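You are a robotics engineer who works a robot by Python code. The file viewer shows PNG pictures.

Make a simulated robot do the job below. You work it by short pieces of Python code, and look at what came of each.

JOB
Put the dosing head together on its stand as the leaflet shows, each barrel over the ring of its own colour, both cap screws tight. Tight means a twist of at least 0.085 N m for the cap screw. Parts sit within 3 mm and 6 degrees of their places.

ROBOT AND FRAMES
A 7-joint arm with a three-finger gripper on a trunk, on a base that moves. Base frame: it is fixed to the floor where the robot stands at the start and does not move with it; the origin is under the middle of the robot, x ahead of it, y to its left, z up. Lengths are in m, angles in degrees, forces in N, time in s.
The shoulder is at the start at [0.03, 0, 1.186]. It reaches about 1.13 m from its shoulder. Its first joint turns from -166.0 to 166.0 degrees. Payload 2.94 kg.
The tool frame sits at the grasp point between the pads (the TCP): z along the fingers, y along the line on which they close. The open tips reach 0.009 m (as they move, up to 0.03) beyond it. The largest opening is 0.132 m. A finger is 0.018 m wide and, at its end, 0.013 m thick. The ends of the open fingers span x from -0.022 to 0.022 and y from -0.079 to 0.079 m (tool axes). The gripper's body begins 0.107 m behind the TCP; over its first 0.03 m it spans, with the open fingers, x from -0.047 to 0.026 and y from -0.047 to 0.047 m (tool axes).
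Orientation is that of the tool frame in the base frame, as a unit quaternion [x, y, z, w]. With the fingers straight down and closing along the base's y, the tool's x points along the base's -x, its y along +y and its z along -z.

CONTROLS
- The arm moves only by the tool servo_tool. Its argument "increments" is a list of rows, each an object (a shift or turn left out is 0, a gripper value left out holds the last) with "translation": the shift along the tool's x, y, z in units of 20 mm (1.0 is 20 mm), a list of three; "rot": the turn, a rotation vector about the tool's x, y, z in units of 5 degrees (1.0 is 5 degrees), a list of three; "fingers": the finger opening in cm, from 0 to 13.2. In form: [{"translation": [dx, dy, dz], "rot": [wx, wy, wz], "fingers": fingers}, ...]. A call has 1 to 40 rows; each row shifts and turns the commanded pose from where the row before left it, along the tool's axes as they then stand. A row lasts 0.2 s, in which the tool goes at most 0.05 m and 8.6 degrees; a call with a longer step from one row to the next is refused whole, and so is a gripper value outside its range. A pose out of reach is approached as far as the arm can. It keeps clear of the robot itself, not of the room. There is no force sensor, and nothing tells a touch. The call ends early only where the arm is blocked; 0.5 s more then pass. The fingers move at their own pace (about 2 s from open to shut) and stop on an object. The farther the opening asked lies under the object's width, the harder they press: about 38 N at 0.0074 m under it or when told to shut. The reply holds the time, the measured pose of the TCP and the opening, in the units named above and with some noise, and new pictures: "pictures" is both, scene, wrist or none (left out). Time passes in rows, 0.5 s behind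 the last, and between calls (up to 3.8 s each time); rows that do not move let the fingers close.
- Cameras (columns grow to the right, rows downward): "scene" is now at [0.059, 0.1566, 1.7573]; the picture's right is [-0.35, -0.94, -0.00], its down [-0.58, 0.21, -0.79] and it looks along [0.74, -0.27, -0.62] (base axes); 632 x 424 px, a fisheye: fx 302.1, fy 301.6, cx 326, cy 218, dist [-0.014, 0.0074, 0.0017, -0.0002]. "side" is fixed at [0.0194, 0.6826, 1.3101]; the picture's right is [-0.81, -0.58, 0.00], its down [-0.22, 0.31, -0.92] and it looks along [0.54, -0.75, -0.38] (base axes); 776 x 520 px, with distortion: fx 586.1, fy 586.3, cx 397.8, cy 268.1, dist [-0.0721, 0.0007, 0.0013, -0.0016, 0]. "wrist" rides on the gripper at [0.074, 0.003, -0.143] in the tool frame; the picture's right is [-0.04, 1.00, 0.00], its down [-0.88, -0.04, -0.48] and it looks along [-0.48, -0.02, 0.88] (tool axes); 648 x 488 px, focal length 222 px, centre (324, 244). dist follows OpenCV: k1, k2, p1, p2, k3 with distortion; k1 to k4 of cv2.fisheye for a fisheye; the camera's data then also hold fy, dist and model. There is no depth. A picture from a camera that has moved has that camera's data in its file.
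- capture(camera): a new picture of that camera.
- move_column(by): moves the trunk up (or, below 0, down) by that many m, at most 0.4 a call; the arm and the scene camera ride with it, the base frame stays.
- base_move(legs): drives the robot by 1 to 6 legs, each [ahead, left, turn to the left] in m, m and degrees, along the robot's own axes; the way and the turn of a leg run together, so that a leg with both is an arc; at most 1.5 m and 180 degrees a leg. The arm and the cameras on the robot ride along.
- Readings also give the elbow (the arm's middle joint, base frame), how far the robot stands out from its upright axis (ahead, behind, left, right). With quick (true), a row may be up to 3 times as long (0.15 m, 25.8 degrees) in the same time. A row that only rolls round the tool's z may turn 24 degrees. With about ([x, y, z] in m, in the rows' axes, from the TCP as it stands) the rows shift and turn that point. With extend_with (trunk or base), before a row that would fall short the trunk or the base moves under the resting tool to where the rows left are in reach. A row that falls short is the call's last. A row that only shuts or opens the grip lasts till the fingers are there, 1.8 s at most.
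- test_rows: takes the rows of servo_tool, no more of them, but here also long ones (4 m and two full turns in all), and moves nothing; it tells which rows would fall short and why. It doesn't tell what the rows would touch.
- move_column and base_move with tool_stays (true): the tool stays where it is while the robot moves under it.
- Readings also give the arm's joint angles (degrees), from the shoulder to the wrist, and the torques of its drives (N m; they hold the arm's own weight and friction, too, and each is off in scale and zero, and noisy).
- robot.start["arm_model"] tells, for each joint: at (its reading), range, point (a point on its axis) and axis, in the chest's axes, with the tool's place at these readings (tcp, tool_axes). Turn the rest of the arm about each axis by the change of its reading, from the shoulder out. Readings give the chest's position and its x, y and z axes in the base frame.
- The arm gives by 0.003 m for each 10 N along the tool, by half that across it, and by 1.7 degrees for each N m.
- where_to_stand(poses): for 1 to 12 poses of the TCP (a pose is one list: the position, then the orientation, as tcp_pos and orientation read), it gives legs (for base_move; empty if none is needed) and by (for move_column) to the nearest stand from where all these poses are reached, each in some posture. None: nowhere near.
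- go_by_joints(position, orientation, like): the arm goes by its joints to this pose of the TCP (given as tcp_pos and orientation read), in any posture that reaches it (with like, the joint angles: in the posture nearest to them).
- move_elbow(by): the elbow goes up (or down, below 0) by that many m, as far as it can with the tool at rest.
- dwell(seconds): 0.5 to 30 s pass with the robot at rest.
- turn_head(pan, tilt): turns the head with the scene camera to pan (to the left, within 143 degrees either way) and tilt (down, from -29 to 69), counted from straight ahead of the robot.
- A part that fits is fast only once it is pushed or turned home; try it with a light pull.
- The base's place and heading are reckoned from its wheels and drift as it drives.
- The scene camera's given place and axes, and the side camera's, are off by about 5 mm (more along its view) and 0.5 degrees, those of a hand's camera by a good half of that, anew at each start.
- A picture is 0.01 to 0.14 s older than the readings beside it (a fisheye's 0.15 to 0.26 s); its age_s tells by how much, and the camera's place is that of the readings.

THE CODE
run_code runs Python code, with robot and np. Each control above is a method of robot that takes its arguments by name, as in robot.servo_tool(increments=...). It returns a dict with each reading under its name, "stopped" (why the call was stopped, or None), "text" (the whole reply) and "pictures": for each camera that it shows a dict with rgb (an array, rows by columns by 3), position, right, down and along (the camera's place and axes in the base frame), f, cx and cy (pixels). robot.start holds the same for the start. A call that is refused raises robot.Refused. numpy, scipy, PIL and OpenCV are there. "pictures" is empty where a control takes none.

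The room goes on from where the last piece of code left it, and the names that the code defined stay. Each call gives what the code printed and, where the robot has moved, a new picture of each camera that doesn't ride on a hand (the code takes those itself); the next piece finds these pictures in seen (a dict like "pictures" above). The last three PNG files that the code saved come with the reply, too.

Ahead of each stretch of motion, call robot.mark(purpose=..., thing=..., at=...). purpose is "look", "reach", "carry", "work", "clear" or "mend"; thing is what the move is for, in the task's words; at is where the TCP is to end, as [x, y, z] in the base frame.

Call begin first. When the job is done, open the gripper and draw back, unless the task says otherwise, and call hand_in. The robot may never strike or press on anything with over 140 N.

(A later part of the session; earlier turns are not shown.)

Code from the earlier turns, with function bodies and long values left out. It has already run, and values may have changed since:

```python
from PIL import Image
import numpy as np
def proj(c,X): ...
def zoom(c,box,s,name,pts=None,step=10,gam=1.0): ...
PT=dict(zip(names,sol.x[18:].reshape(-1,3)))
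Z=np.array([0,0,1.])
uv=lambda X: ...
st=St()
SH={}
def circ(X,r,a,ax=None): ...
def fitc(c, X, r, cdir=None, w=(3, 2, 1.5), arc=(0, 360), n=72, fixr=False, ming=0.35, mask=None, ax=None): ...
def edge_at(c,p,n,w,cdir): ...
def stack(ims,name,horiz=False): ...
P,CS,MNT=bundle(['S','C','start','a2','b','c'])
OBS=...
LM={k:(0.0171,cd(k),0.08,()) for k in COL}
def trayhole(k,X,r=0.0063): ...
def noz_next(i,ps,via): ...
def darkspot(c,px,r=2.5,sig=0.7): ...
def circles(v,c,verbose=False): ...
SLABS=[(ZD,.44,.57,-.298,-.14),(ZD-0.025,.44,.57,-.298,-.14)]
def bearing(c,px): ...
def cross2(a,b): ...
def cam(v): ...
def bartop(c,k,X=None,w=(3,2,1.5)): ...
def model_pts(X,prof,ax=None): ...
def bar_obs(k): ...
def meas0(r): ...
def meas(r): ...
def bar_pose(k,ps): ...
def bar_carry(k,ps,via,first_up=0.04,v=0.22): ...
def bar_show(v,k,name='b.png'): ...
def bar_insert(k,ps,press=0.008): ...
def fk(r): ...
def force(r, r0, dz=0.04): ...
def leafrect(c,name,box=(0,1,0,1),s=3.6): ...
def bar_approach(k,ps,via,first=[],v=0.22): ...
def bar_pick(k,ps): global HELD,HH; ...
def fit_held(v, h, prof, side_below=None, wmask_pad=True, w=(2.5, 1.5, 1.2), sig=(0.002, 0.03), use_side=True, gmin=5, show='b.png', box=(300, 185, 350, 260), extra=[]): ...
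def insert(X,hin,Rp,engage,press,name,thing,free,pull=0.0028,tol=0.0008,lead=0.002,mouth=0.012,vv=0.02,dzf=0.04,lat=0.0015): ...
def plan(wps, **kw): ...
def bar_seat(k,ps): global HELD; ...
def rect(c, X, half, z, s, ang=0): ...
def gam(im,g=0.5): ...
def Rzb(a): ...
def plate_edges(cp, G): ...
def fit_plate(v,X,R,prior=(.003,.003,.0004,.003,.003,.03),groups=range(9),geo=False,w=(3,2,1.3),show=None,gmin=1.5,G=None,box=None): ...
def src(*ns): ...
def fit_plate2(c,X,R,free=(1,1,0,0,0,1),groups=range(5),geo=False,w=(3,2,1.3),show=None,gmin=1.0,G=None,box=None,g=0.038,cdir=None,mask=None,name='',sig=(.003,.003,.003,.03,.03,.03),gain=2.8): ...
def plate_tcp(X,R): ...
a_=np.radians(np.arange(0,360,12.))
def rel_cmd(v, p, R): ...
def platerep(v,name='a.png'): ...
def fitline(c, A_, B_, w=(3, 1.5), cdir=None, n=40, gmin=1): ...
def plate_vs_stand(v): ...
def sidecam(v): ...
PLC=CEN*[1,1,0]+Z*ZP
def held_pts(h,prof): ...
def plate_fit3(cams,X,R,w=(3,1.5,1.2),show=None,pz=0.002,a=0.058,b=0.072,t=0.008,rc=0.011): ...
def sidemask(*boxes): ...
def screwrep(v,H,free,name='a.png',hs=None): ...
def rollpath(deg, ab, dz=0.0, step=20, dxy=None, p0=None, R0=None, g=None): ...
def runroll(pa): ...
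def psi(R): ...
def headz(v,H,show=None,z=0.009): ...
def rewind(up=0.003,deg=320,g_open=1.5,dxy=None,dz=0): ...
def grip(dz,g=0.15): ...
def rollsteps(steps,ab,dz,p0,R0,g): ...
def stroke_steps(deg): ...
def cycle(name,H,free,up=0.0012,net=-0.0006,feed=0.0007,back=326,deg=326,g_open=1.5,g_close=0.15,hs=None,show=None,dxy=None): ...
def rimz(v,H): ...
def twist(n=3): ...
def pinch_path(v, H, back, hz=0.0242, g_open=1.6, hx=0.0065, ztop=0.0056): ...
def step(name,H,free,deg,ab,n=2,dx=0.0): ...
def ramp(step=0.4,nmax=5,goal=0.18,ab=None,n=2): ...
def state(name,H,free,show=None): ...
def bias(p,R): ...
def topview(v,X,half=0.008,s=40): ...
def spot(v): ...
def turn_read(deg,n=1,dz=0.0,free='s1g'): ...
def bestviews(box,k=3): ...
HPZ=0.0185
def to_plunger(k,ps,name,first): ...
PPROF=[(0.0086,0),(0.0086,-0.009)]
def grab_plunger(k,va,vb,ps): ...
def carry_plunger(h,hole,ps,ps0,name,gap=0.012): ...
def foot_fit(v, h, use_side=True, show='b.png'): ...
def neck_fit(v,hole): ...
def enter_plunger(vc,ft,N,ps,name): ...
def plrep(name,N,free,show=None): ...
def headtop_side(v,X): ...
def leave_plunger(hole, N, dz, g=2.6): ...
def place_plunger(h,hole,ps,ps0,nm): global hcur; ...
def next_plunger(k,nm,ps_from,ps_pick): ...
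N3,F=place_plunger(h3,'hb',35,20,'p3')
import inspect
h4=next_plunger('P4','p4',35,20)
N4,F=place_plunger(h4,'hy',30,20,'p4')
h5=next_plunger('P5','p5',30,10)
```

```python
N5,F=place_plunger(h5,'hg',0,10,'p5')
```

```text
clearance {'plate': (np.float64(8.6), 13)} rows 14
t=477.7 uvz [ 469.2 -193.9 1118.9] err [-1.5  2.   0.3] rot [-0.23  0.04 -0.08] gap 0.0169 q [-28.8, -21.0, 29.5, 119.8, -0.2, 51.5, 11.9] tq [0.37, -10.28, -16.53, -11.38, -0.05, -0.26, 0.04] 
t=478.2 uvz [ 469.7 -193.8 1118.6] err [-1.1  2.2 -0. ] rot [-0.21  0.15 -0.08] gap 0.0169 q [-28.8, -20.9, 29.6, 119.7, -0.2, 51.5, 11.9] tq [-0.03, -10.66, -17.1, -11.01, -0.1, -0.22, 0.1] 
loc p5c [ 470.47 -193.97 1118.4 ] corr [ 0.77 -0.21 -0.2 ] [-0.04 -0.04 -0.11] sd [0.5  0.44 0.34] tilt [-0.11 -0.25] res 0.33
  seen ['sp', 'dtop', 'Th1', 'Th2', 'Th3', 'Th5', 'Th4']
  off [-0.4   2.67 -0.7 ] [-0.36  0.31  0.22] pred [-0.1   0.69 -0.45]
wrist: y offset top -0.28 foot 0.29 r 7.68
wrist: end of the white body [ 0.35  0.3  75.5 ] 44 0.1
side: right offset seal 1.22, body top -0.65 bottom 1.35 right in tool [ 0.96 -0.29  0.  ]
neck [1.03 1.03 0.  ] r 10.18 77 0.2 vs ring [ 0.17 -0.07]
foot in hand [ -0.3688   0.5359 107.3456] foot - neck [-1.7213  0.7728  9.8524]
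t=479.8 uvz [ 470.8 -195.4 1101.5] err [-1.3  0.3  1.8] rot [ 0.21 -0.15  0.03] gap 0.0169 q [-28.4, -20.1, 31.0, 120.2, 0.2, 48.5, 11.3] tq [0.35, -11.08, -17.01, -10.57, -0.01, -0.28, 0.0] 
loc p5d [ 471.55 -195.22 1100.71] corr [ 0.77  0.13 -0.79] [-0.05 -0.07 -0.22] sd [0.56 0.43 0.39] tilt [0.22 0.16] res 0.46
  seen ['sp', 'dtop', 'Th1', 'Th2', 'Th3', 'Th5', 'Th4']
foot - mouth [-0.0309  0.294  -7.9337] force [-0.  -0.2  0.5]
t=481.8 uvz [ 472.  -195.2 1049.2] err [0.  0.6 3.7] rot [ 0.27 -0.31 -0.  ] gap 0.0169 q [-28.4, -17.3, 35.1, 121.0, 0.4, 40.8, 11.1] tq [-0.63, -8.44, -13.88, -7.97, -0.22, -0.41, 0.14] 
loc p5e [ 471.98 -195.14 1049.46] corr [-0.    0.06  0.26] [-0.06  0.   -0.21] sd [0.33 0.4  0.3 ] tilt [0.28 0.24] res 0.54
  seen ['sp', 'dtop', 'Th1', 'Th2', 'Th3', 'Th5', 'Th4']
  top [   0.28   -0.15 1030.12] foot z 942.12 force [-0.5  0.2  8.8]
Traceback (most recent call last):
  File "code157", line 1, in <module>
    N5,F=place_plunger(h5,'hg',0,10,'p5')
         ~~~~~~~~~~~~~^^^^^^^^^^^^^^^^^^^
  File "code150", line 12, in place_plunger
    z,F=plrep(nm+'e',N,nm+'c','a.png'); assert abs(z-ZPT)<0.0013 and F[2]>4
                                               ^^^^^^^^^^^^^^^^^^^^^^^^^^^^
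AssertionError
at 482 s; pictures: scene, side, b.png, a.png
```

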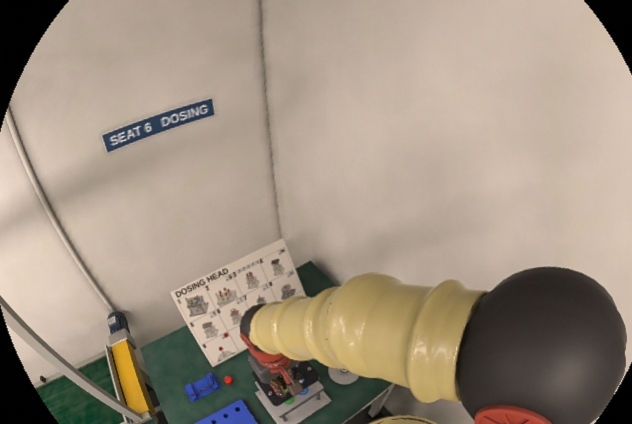

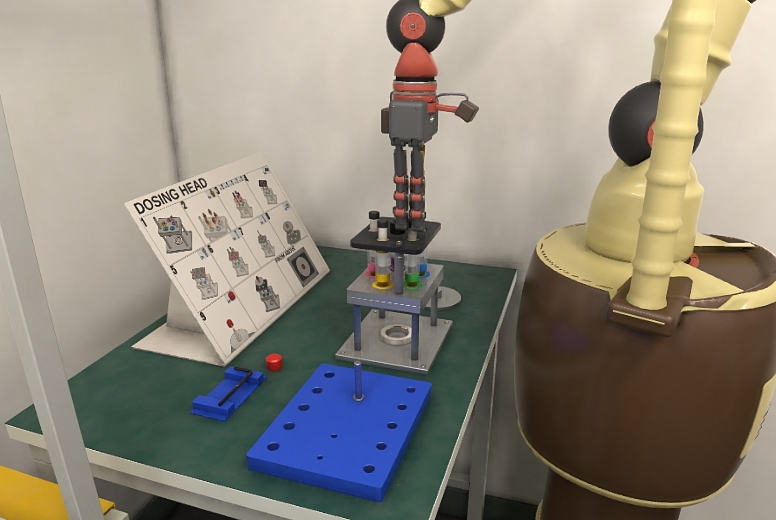

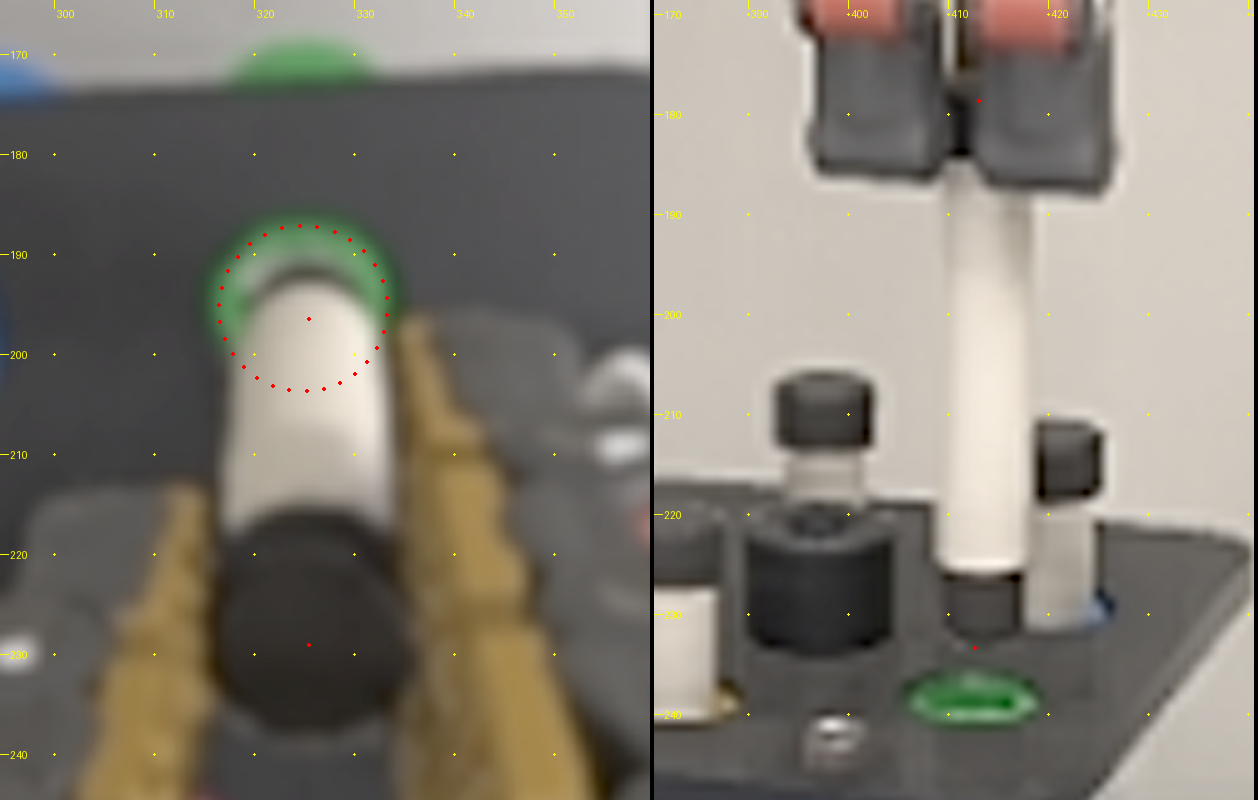

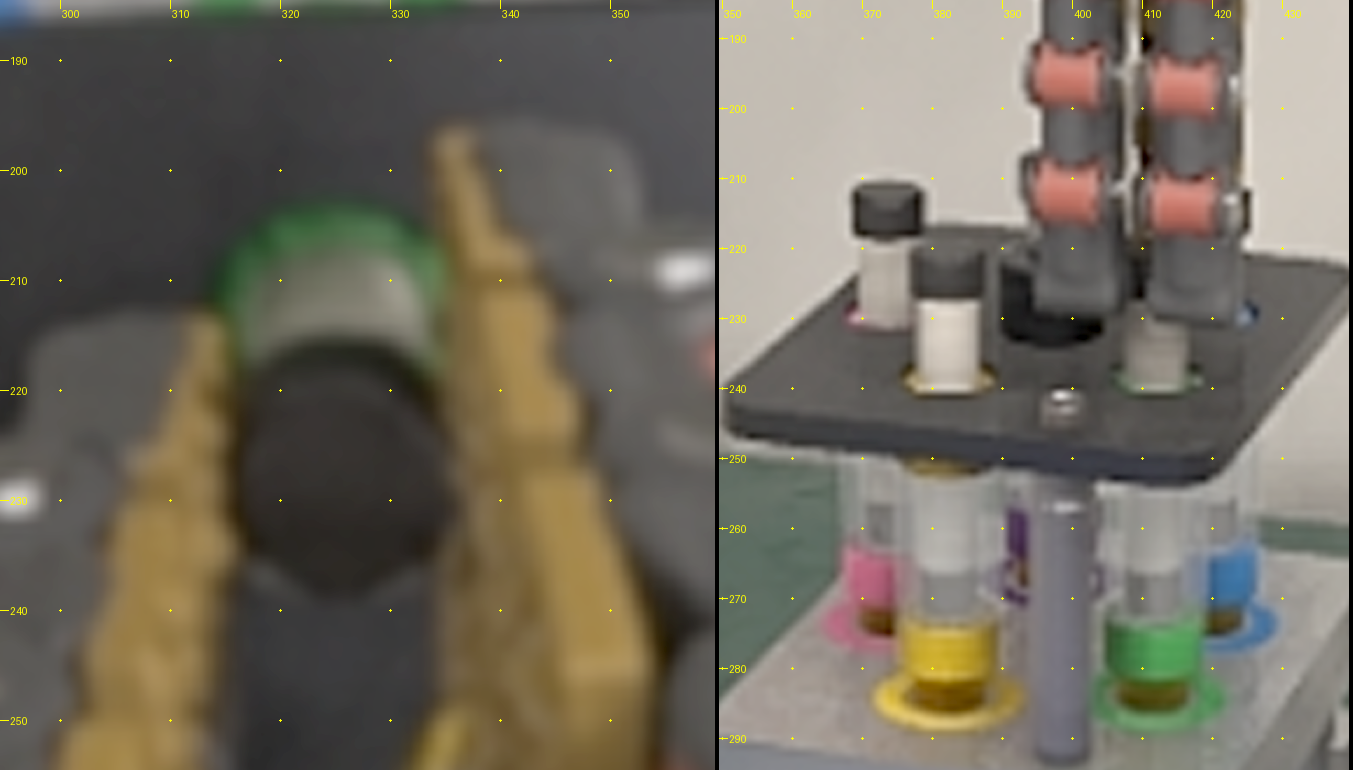

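```python
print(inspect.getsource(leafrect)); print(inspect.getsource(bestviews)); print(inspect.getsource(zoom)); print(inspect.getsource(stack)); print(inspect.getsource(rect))
print(list(CS.keys()))
print({k:np.round(uv(v)*1000,1) for k,v in PT.items()})
print(OBS.keys()); print(LM.keys())
leafrect(cam('bga'),'a.png',(0.0,0.0,1.0,1.0),s=3)
```

```text
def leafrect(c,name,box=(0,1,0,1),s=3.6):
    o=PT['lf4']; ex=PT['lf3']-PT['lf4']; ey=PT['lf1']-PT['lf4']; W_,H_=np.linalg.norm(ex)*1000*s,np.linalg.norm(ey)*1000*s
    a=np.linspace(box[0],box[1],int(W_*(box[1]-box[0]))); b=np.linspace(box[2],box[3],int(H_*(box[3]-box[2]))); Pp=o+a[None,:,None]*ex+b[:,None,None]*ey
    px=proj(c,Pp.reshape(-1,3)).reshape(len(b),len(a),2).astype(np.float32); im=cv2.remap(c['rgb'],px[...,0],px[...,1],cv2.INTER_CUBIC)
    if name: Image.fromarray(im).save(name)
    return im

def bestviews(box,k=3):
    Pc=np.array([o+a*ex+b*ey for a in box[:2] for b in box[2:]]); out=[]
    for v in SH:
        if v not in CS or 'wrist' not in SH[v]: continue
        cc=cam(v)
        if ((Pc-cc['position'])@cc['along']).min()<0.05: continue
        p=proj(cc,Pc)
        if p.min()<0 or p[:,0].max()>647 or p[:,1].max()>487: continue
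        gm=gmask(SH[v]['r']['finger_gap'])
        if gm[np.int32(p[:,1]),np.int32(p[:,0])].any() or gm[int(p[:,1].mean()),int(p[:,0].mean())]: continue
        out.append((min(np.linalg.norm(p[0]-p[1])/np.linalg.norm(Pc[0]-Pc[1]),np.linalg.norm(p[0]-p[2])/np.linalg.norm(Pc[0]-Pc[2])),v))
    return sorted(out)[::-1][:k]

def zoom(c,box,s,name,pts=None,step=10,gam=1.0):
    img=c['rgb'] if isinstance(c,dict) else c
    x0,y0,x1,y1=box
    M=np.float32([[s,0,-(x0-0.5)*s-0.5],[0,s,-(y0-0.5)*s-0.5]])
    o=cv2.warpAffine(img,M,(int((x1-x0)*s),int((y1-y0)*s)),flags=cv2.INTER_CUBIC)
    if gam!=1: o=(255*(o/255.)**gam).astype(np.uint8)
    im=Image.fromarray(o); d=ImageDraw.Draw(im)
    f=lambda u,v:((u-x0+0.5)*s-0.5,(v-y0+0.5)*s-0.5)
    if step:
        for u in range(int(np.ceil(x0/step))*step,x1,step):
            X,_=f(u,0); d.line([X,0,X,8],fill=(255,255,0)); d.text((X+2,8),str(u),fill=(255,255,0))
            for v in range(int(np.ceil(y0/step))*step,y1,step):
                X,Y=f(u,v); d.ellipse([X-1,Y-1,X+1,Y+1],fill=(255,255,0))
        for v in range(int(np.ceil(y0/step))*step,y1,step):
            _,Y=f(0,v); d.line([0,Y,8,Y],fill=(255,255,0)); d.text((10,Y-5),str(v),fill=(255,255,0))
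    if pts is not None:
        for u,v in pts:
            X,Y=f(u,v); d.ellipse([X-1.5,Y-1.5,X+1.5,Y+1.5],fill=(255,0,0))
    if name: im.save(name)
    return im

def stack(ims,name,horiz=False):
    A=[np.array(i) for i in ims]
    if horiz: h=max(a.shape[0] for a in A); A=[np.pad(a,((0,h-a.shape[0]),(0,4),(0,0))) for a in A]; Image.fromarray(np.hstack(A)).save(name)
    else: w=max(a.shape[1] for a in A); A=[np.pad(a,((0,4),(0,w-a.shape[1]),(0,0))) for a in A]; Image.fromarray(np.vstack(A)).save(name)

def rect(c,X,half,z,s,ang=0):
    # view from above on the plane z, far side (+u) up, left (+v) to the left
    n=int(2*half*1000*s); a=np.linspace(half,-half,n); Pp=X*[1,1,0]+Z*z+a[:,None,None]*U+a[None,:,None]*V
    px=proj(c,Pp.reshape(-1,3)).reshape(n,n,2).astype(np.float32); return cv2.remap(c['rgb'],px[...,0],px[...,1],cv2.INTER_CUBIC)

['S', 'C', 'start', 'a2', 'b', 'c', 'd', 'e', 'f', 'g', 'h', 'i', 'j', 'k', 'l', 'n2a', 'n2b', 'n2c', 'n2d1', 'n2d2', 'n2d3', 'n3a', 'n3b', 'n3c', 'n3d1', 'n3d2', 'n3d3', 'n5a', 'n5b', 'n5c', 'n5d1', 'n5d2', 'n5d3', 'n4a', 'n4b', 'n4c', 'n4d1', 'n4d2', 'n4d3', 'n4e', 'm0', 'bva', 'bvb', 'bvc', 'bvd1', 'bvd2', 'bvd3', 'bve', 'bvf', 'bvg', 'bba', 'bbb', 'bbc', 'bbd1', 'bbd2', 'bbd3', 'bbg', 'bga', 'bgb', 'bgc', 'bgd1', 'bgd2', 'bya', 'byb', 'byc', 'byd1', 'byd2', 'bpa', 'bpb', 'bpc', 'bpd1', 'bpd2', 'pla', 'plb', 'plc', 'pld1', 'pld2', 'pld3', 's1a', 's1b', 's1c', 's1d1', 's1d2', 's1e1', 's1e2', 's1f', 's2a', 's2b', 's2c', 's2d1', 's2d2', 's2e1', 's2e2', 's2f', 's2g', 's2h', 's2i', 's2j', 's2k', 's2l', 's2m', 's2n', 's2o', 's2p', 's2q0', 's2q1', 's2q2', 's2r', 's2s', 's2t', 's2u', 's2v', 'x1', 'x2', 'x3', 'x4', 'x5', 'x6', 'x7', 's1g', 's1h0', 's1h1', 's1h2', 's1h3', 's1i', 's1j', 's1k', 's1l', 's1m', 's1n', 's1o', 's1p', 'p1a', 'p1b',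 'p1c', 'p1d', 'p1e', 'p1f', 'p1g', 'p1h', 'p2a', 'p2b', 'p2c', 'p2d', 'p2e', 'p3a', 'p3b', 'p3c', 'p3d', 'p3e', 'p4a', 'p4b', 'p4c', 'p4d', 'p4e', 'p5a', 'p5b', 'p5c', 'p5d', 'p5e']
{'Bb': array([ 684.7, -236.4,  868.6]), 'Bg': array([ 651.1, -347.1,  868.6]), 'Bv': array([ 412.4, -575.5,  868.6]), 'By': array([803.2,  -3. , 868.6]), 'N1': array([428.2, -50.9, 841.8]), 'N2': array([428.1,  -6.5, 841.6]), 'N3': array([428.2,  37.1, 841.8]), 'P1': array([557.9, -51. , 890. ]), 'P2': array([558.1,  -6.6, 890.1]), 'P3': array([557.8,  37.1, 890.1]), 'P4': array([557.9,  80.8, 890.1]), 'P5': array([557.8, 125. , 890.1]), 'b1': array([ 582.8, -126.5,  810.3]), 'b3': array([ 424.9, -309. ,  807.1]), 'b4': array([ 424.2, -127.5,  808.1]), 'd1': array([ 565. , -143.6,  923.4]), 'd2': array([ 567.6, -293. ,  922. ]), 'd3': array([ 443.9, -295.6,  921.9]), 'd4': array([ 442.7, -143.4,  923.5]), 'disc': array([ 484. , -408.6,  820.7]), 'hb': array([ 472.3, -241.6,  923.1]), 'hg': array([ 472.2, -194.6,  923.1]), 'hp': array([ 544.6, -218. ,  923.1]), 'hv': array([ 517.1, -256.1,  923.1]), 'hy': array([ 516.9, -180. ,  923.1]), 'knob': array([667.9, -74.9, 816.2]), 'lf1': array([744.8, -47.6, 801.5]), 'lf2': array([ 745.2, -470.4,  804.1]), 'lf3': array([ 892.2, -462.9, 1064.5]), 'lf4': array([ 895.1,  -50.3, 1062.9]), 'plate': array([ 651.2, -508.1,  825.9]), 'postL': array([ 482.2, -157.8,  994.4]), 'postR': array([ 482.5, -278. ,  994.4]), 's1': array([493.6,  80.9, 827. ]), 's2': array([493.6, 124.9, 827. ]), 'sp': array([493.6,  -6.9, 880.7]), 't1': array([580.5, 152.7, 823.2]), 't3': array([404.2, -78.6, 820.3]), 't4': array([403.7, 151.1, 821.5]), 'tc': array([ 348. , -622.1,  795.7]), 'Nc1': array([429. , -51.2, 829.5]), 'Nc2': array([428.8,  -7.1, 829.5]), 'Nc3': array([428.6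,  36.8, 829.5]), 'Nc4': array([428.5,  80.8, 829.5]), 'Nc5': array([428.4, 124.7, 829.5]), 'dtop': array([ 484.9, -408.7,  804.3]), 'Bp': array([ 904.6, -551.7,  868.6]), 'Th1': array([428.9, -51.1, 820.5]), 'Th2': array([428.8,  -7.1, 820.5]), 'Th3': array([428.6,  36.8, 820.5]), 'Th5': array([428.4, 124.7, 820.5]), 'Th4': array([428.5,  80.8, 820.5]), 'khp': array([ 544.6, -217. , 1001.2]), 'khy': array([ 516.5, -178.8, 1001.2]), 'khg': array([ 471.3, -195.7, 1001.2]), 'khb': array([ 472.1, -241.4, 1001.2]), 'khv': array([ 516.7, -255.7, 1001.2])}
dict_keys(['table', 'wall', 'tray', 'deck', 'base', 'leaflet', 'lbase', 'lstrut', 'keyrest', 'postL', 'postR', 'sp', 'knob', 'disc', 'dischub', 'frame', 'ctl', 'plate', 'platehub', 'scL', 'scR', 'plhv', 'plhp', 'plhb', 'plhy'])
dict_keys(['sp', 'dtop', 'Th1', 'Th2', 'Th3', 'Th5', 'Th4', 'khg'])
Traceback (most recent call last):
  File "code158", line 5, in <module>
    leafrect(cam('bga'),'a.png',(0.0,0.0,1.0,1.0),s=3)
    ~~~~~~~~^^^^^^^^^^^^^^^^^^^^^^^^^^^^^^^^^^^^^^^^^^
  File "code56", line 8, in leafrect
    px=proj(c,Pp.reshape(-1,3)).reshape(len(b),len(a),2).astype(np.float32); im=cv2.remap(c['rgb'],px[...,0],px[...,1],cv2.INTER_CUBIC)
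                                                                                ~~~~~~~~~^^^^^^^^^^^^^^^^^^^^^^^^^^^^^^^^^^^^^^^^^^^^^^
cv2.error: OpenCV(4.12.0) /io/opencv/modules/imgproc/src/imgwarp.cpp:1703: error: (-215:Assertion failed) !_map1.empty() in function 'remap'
at 482 s; pictures: none, as the robot has not moved
```

```python
o=PT['lf4']; ex=PT['lf3']-PT['lf4']; ey=PT['lf1']-PT['lf4']
ims=[]
for box in [(0.5,0.76,0.36,0.70),(0.74,1.0,0.36,0.70),(0.0,0.27,0.66,1.0),(0.3,0.6,0.66,1.0),(0.68,1.0,0.66,1.0)]:
    bv=bestviews(box,3); print(box,bv)
    ims.append([leafrect(cam(v),None,box,s=4.5) for _,v in bv[:2]])
stack([Image.fromarray(np.vstack(i)) for i in ims[:3]],'a.png',True)
stack([Image.fromarray(np.vstack(i)) for i in ims[3:]],'b.png',True)
ims=[]
for v in ['p1a','p2a','p3a','p4a']:
    c=cam(v); x0,y0=np.int32(proj(c,PT['sp']-Z*0.03)[0]); ims.append(zoom(c,(x0-35,y0-35,x0+35,y0+35),6,None,pts=proj(c,np.array([PT['sp'],PT['sp']*[1,1,0]+Z*0.8215]))))
cs=sidecam('p5e'); x0,y0=np.int32(proj(cs,PT['sp']-Z*0.03)[0]); 
stack([Image.fromarray(np.vstack([np.array(i) for i in ims[:2]])),Image.fromarray(np.vstack([np.array(i) for i in ims[2:]])),zoom(cs,(x0-15,y0-28,x0+15,y0+28),15,None)],'c.png',True)
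```

```text
(0.5, 0.76, 0.36, 0.7) [(np.float64(943.4694427800515), 'bpd1'), (np.float64(912.8586068967385), 'bpc'), (np.float64(788.5732558131601), 'p1f')]
(0.74, 1.0, 0.36, 0.7) [(np.float64(767.9744085613735), 's2q1'), (np.float64(740.3587653181273), 's1p'), (np.float64(739.9340464436798), 's1o')]
(0.0, 0.27, 0.66, 1.0) [(np.float64(1024.8344039795554), 'p1g'), (np.float64(1023.2318174409438), 'p1f'), (np.float64(1014.2997294695764), 'p1h')]
(0.3, 0.6, 0.66, 1.0) [(np.float64(1073.359448418974), 's2q2'), (np.float64(1005.6699399591341), 'bgd1'), (np.float64(1004.6898302304149), 's2q1')]
(0.68, 1.0, 0.66, 1.0) [(np.float64(824.656283255295), 'bvd2'), (np.float64(822.5009705188926), 'bvg'), (np.float64(821.8091980830266), 'bve')]
at 482 s; pictures: a.png, b.png, c.png
```

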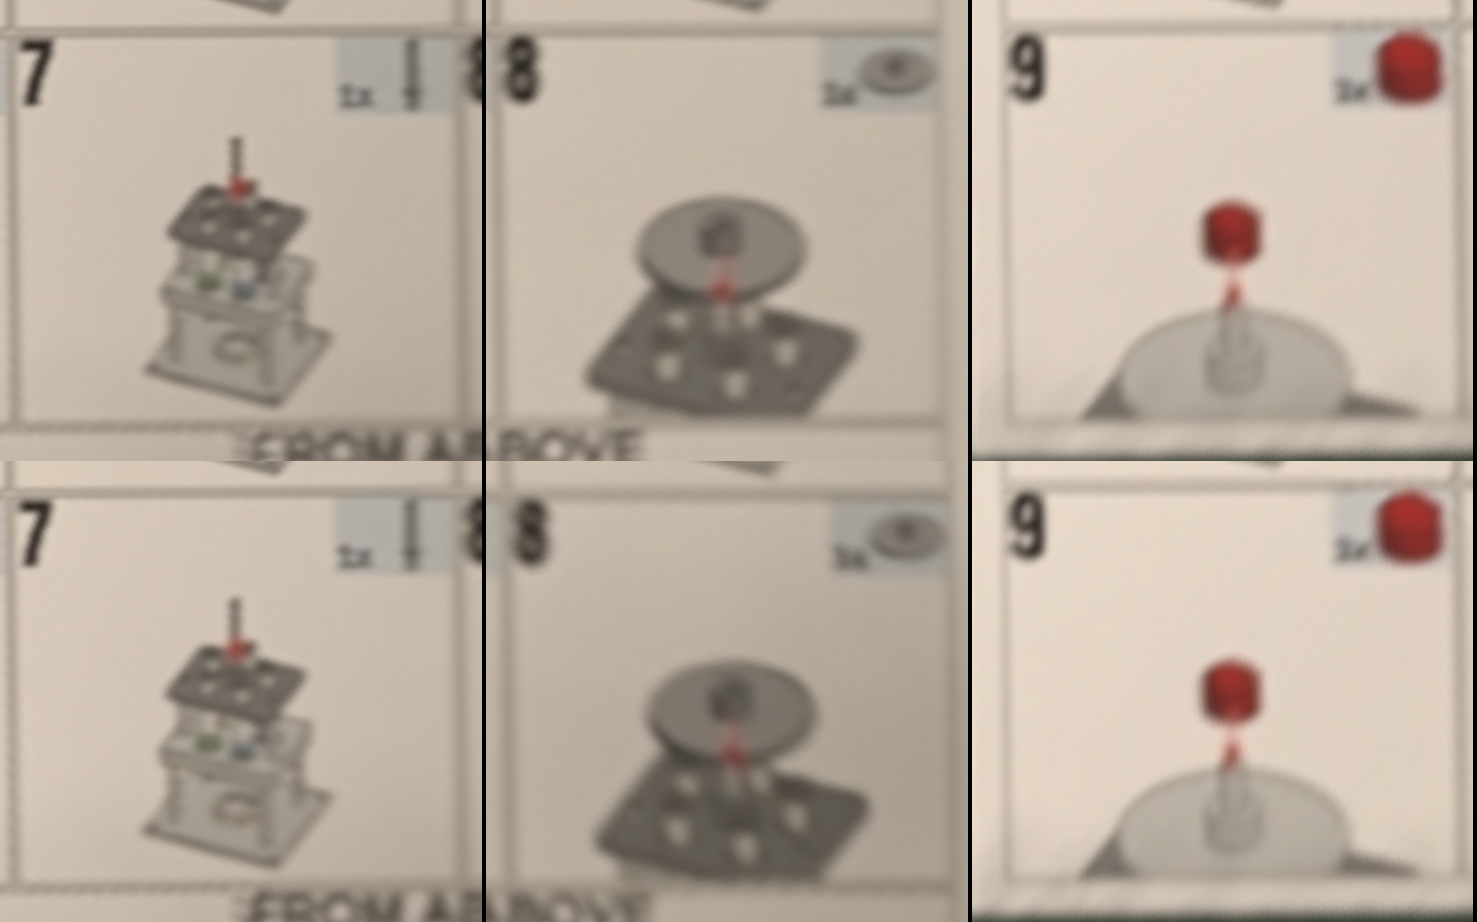

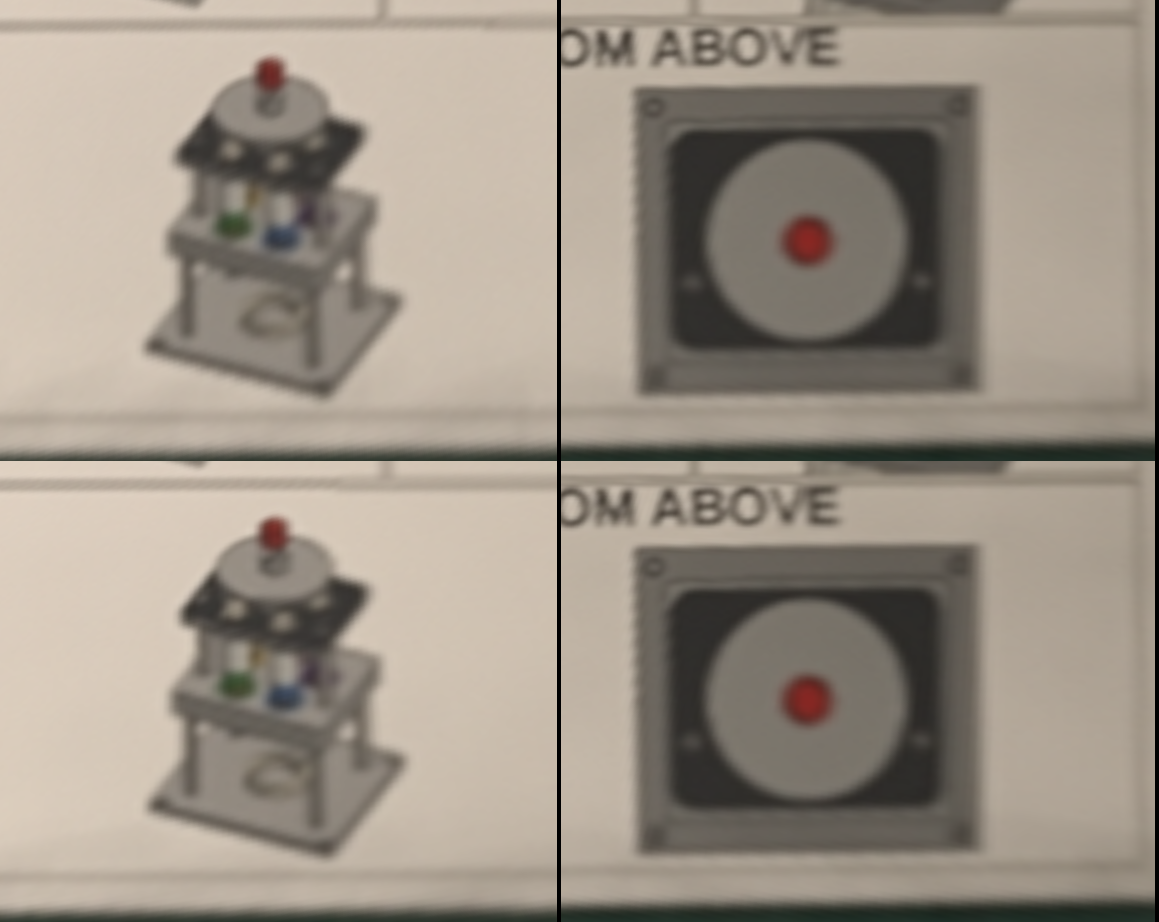

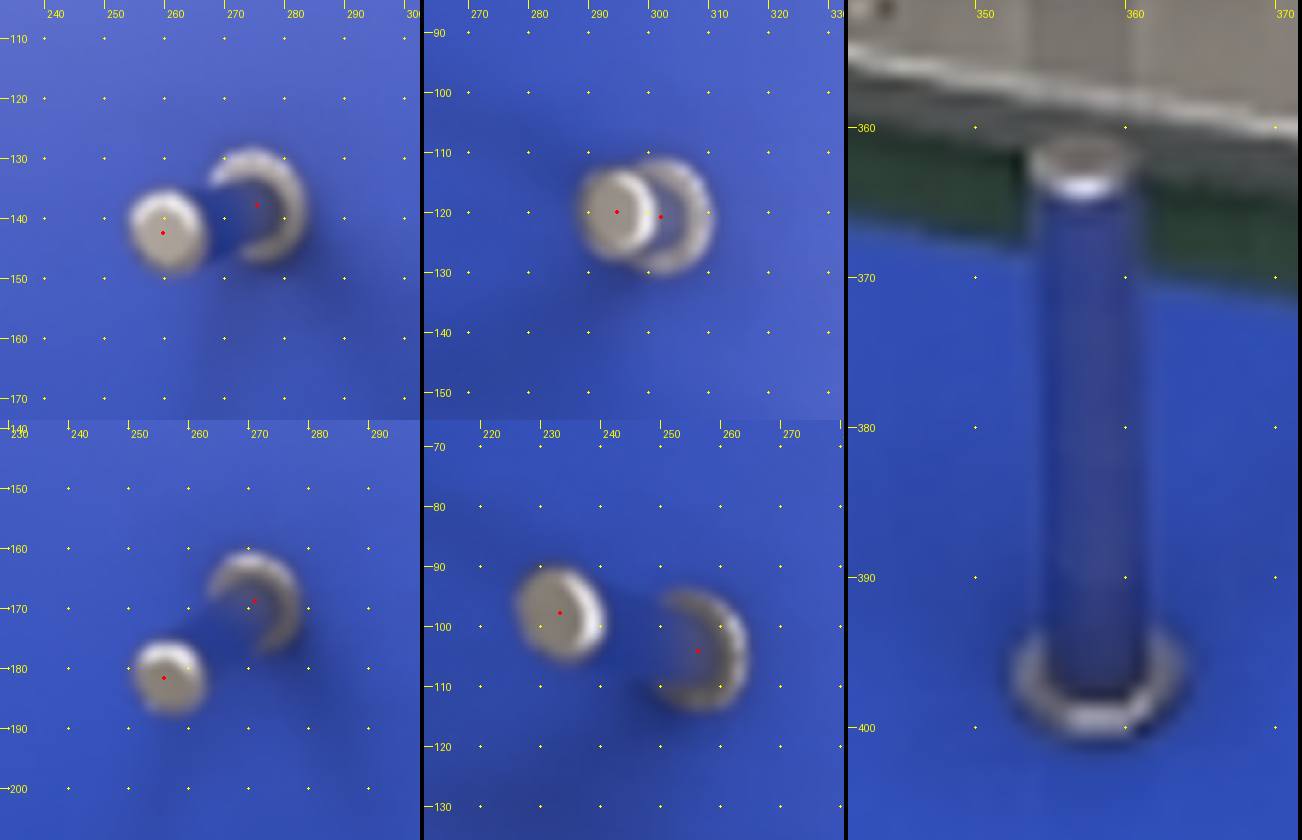

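```python
prev=None
for i,(p,R,g,r) in enumerate(st.log):
    if g<1.0 or (prev is not None and prev<0.8):
        if r['finger_gap']<0.0165 or prev<0.8: print(i,round(r.get('time',r.get('t',0)),1) if isinstance(r.get('time',r.get('t',0)),float) else '',np.round(uv(p)*1000,1),'cmd',round(g,2),'gap',round(r['finger_gap']*1000,1))
    prev=g
print(list(st.log[-1][3].keys()))
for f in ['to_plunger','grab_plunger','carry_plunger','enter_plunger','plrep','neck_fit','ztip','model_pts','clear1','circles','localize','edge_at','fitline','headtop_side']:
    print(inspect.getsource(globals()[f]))
```

```text
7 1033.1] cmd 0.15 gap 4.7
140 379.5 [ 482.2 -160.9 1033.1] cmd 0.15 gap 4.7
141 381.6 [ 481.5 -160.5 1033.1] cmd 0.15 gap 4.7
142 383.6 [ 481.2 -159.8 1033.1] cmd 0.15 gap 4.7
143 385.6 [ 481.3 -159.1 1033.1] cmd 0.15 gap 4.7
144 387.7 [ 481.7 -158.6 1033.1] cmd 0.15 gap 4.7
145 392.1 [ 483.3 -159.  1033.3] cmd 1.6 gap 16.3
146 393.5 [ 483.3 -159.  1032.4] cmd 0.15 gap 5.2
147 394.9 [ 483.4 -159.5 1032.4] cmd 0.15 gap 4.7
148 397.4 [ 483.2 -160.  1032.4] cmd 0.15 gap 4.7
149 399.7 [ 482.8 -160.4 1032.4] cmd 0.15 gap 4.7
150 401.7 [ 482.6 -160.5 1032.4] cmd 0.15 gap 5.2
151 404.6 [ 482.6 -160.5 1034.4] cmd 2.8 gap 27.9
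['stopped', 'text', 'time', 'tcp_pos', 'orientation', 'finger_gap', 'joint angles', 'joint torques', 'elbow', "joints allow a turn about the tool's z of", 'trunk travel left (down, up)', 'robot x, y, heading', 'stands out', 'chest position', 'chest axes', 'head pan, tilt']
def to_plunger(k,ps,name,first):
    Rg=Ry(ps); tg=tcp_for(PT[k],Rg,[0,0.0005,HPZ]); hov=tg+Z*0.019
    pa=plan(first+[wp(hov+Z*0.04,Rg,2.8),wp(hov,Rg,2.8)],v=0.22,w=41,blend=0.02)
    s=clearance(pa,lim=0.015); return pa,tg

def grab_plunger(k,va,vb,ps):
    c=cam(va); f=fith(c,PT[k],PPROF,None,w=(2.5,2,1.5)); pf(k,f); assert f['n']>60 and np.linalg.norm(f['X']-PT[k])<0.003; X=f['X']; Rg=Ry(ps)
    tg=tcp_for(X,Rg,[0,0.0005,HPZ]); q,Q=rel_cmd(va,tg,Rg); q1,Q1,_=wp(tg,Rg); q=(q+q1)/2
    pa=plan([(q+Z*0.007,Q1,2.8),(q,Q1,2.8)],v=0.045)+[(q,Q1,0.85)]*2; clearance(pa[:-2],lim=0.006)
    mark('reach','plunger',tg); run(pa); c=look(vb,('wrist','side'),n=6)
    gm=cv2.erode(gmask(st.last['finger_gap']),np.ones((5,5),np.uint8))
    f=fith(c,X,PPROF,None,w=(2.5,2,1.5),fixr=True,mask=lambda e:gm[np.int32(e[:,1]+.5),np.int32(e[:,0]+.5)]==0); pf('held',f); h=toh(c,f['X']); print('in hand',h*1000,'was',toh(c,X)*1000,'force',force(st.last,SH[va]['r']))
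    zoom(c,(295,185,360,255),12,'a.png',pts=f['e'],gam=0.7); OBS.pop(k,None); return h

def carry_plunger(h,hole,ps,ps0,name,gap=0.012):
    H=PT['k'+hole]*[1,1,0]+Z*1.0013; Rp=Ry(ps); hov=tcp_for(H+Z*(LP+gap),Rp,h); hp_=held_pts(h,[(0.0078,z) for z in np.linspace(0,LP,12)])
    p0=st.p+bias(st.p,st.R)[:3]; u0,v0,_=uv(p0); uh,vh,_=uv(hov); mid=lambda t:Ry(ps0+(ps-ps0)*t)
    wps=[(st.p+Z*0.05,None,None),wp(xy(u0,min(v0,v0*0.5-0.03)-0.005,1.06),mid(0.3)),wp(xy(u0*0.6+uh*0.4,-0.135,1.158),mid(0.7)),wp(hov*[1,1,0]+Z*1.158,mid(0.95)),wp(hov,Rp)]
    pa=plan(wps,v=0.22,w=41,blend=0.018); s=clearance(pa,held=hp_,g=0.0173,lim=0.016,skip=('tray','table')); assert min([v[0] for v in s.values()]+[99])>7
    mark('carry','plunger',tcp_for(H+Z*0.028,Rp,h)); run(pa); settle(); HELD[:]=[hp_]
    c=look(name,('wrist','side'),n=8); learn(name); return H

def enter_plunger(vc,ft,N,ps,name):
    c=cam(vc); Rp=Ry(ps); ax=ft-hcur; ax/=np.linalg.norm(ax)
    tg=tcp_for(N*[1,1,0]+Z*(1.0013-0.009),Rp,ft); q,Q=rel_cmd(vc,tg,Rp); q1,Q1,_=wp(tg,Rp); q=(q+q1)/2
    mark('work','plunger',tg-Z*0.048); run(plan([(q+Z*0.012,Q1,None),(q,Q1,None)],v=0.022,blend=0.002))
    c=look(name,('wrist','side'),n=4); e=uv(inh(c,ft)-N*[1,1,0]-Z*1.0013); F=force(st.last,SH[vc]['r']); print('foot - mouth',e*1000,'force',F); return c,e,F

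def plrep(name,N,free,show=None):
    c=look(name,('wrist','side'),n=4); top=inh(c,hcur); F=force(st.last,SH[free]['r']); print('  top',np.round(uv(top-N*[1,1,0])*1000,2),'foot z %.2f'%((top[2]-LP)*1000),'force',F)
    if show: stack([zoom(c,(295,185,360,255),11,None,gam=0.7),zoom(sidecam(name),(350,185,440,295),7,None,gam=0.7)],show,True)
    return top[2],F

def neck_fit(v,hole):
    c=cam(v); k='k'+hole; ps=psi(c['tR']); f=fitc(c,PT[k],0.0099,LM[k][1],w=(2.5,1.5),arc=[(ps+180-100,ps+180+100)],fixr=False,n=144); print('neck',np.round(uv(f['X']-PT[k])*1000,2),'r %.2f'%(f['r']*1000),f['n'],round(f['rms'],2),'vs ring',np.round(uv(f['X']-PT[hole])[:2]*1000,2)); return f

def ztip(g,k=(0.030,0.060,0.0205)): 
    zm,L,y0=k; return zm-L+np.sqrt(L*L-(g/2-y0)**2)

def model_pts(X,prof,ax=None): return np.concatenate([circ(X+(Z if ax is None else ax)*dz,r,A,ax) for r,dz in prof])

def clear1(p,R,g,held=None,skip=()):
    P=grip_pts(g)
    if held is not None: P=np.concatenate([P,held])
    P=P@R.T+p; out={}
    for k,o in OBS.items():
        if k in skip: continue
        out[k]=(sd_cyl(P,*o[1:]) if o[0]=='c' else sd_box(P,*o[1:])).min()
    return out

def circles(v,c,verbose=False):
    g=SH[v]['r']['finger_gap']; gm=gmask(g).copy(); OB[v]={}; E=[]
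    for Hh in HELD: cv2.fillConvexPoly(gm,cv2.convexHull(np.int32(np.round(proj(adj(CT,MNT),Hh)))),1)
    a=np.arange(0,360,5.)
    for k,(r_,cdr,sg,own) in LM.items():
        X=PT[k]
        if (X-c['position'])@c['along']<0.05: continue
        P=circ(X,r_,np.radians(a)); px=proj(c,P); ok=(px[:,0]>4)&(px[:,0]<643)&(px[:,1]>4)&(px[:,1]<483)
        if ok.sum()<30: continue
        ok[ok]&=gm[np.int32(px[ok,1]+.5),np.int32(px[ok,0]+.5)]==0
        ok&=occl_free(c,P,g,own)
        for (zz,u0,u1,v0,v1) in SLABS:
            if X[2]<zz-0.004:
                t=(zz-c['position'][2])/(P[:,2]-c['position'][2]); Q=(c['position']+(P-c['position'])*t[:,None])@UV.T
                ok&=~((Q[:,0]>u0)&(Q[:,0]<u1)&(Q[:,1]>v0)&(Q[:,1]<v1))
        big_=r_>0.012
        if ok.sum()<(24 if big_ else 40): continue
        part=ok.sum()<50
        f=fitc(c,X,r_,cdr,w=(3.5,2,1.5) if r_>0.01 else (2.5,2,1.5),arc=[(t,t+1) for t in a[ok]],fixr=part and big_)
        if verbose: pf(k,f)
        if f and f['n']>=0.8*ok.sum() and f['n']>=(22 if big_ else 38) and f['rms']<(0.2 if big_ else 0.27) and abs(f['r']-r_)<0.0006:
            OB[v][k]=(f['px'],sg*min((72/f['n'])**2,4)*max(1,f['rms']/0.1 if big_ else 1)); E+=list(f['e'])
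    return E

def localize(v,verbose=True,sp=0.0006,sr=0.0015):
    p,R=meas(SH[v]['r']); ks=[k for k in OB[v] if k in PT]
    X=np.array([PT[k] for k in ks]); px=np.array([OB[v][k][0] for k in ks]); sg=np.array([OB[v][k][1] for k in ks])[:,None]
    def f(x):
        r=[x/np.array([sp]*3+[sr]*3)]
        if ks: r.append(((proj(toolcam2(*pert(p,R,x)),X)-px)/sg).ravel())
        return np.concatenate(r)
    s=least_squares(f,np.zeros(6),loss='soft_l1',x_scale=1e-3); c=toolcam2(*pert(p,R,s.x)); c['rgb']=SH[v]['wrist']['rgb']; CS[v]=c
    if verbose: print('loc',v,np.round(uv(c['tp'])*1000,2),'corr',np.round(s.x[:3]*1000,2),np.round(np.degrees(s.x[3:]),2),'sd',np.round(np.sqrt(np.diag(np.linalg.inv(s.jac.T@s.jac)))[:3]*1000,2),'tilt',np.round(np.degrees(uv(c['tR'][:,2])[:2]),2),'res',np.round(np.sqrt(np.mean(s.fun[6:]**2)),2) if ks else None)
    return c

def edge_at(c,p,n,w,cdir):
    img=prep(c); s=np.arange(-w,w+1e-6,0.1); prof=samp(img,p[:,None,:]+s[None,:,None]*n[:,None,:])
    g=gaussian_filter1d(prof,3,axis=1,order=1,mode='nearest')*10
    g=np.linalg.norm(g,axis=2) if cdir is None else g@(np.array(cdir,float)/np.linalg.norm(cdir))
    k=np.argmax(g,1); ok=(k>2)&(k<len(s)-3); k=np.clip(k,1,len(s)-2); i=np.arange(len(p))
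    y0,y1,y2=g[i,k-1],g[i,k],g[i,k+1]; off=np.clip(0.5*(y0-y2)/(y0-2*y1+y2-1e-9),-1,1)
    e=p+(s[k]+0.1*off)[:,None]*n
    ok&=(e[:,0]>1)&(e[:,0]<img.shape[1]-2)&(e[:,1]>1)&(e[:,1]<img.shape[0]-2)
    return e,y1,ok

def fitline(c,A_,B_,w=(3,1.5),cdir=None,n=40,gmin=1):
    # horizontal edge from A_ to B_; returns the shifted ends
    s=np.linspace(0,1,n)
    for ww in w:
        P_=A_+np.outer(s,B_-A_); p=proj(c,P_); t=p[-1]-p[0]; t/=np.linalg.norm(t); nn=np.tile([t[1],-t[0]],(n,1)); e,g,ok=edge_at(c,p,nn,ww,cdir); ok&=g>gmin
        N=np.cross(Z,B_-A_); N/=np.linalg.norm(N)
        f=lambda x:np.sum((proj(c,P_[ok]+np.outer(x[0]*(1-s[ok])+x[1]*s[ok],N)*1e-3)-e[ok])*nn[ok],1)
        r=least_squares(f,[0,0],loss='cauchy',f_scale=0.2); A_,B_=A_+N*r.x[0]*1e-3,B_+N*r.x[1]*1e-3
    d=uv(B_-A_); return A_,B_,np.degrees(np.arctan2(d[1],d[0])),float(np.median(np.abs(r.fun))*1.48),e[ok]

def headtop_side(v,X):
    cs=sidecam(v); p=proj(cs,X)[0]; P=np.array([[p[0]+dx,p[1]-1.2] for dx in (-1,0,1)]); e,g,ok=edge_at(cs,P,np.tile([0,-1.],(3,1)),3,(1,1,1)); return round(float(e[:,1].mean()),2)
at 482 s; pictures: none, as the robot has not moved
```

```python
prev=None; out=[]
for i,(p,R,g,r) in enumerate(st.log):
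    s=(round(g*10,1),round(r['finger_gap']*1000,1))
    if 200<r['time']<410 and s!=prev: out.append('%.0f:%s/%s'%(r['time'],*s))
    prev=s
print(' '.join(out))
print([ (k,round(SH[k]['r']['time']),round(SH[k]['r']['finger_gap']*1000,1)) for k in SH if k[:2] in('s1','s2') or k[0]=='x'])
print(LM['sp'],LM['dtop'],OBS['sp'],OBS['disc'],OBS['dischub'],OBS['knob'],OBS['platehub'],HPZ,PPROF,SLABS)
ims=[zoom(cam(v),(295,185,360,255),8,None,gam=0.7) for v in ['s1b','s2b','s2c']]
stack(ims,'a.png',True)
```

```text
206:16.0/16.2 214:1.5/4.8 239:15.0/14.6 240:1.5/6.4 244:1.5/4.9 253:1.5/5.7 263:1.5/5.0 282:16.0/16.0 284:0.0/8.8 286:0.0/9.4 291:0.0/8.8 294:0.0/3.1 298:0.0/0.0 307:15.0/14.7 308:1.5/4.9 310:1.5/3.4 314:15.0/14.3 316:15.0/14.9 318:15.0/15.2 322:1.5/5.5 324:1.5/6.1 326:1.5/7.0 329:18.0/18.1 339:2.5/4.7 373:16.0/15.8 374:1.5/5.0 377:1.5/4.7 392:16.0/16.3 394:1.5/5.2 395:1.5/4.7 402:1.5/5.2 405:28.0/27.9
[('s1a', 191, 15.7), ('s1b', 194, 4.8), ('s1c', 197, 4.8), ('s1d1', 199, 4.8), ('s1d2', 200, 4.8), ('s1e1', 204, 4.8), ('s1e2', 204, 4.8), ('s1f', 206, 16.2), ('s2a', 211, 16.2), ('s2b', 214, 4.8), ('s2c', 219, 4.8), ('s2d1', 221, 4.8), ('s2d2', 221, 4.8), ('s2e1', 225, 4.8), ('s2e2', 234, 4.8), ('s2f', 239, 14.6), ('s2g', 240, 6.4), ('s2h', 244, 4.9), ('s2i', 253, 5.7), ('s2j', 263, 5.0), ('s2k', 271, 5.0), ('s2l', 275, 5.0), ('s2m', 278, 5.0), ('s2n', 282, 16.0), ('s2o', 284, 8.8), ('s2p', 287, 9.4), ('s2q0', 289, 9.4), ('s2q1', 290, 9.4), ('s2q2', 292, 8.8), ('s2r', 297, 3.1), ('s2s', 304, 0.0), ('s2t', 307, 14.7), ('s2u', 308, 4.9), ('s2v', 313, 3.4), ('x1', 316, 14.9), ('x2', 319, 15.2), ('x3', 320, 15.2), ('x4', 322, 5.5), ('x5', 324, 6.1), ('x6', 328, 7.0), ('x7', 329, 18.1), ('s1g', 334, 18.1), ('s1h0', 339, 4.7), ('s1h1', 349, 4.7), ('s1h2', 359, 4.7), ('s1h3',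 369, 4.7), ('s1i', 373, 15.8), ('s1j', 374, 5.0), ('s1k', 388, 4.7), ('s1l', 392, 16.3), ('s1m', 394, 5.2), ('s1n', 401, 4.7), ('s1o', 403, 5.2), ('s1p', 405, 27.9)]
(0.0046, (-1, -1, 0), 0.2, ('sp',)) (0.0527, (-1, -1, -1), 0.12, ()) ('c', array([0.4728, 0.1423, 0.8807]), 0.005, 0.8215, np.float64(0.8807056945913156)) ('c', array([ 0.5857, -0.2444,  0.804 ]), 0.053, 0.7995, 0.805) ('c', array([ 0.5857, -0.2444,  0.804 ]), 0.012, 0.7995, 0.821) ('c', array([0.6596, 0.1298, 0.8161]), 0.0125, 0.7995, 0.817) ('c', array([ 0.5468, -0.0562,  1.002 ]), 0.013, 1.0027, 1.0231999999999999) 0.0185 [(0.0086, 0), (0.0086, -0.009)] [(np.float64(0.9231114170787856), 0.44, 0.57, -0.298, -0.14), (np.float64(0.8981114170787856), 0.44, 0.57, -0.298, -0.14), (1.002, 0.444, 0.565, -0.292, -0.144)]
at 482 s; pictures: a.png
```

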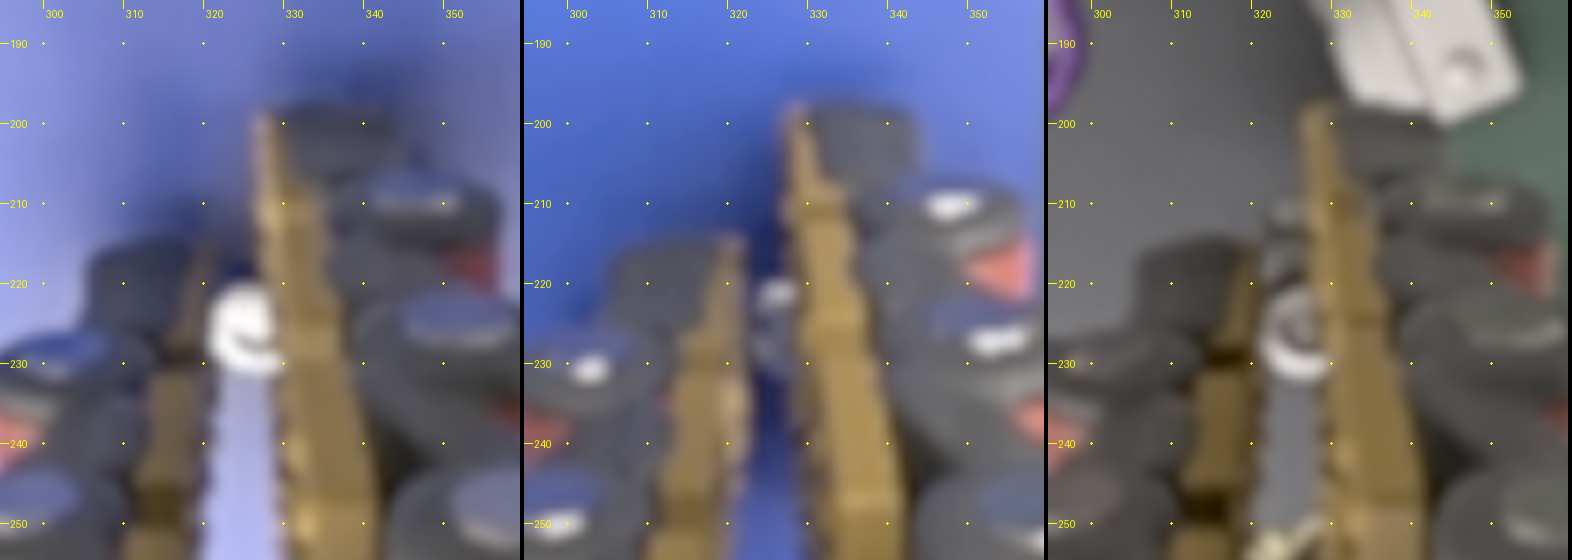

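```python
cs=dict(CS['S']); cs['rgb']=np.mean([SH[v]['side']['rgb'].astype(float) for v in ['p4c','p4d','p4e','p5c','p5d','p5e','p3c','p3d','p3e']],0).astype(np.uint8)
X=PT['sp']; vd=X-cs['position']; rt=np.cross(vd,Z); rt/=np.linalg.norm(rt); print('px/mm',np.linalg.norm(proj(cs,X+rt*0.001)-proj(cs,X)))
for z in np.arange(0.878,0.826,-0.004):
    P=np.array([X*[1,1,0]+Z*z]); off=[]
    for s in (1,-1):
        p=proj(cs,P+s*rt*0.005); n=proj(cs,P+s*rt*0.006)-p; sc=np.linalg.norm(n,axis=1); n/=sc[:,None]; e_,g,ok=edge_at(cs,p,n,1.8,None); off.append(5+np.sum((e_-p)*n,1)[0]/sc[0])
    print(round(z,3),np.round(off,2),round(sum(off),2))
for v in ['p1a','p1b','p2a','p2b','p3a','p3b','p4a','p4b','p5a','s1a','s2a']:
    c=cam(v); f=fitc(c,X,0.0048,(-1,-1,0),w=(2.5,1.5)); f2=fitc(c,X*[1,1,0]+Z*0.823,0.008,(-1,-1,0),w=(2.5,1.5))
    if f and f2: print(v,np.round(uv(f['X'])*1000,2),'r %.2f'%(f['r']*1000),f['n'],'| collar',np.round(uv(f2['X'])*1000,2),'r %.2f'%(f2['r']*1000),f2['n'])
ims=[]
for v in ['p1c','p2c','p3c','p4c','p5c','p5e']:
    c=cam(v); Hh=PLC*[1,1,0]+Z*1.023; x0,y0=np.int32(proj(c,Hh)[0]); ims.append(np.array(zoom(c,(x0-24,y0-24,x0+24,y0+24),9,None,gam=0.6,pts=proj(c,np.r_[circ(Hh,0.005,a_),circ(Hh,0.0125,a_)]))))
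Image.fromarray(np.vstack([np.hstack(ims[:3]),np.hstack(ims[3:])])).save('a.png')
zoom(cs,(342,352,374,406),16,'b.png',pts=proj(cs,np.r_[circ(X,0.005,a_),circ(X*[1,1,0]+Z*0.8215,0.008,a_)]))
```

```text
px/mm 0.7193610073284519
0.878 [3.41 4.99] 8.4
0.874 [5.25 5.44] 10.69
0.87 [5.39 4.48] 9.87
0.866 [4.36 4.7 ] 9.06
0.862 [4.95 4.75] 9.7
0.858 [5.2 4.7] 9.91
0.854 [5.04 4.69] 9.73
0.85 [5.07 4.82] 9.89
0.846 [5.08 4.87] 9.94
0.842 [4.99 4.92] 9.92
0.838 [4.93 5.05] 9.97
0.834 [4.88 5.12] 10.0
0.83 [4.76 5.35] 10.1
0.826 [4.72 5.21] 9.93
p1a [494.09  -6.31 880.73] r 4.34 59 | collar [493.71  -6.89 823.  ] r 8.26 54
p1b [493.66  -6.45 880.73] r 4.20 67 | collar [493.32  -7.05 823.  ] r 8.26 53
p2a [494.4   -6.54 880.73] r 4.77 62 | collar [493.73  -6.81 823.  ] r 8.28 52
p2b [493.71  -6.78 880.73] r 4.62 72 | collar [493.62  -6.97 823.  ] r 8.34 51
p3a [493.46  -6.61 880.73] r 4.26 53 | collar [493.52  -6.77 823.  ] r 8.16 55
p3b [494.25  -7.24 880.73] r 4.84 53 | collar [493.86  -6.97 823.  ] r 8.17 53
p4a [493.62  -6.82 880.73] r 4.43 58 | collar [493.7   -7.11 823.  ] r 8.21 52
p4b [493.65  -6.91 880.73] r 4.93 58 | collar [493.59  -6.9  823.  ] r 8.23 51
p5a [493.88  -6.88 880.73] r 4.96 63 | collar [493.57  -7.34 823.  ] r 8.34 52
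s1a [494.42  -6.94 880.73] r 4.84 50 | collar [493.59  -6.95 823.  ] r 8.27 51
s2a [493.64  -6.91 880.73] r 5.12 72 | collar [494.01  -7.78 823.  ] r 8.42 54
at 482 s; pictures: a.png, b.png
```

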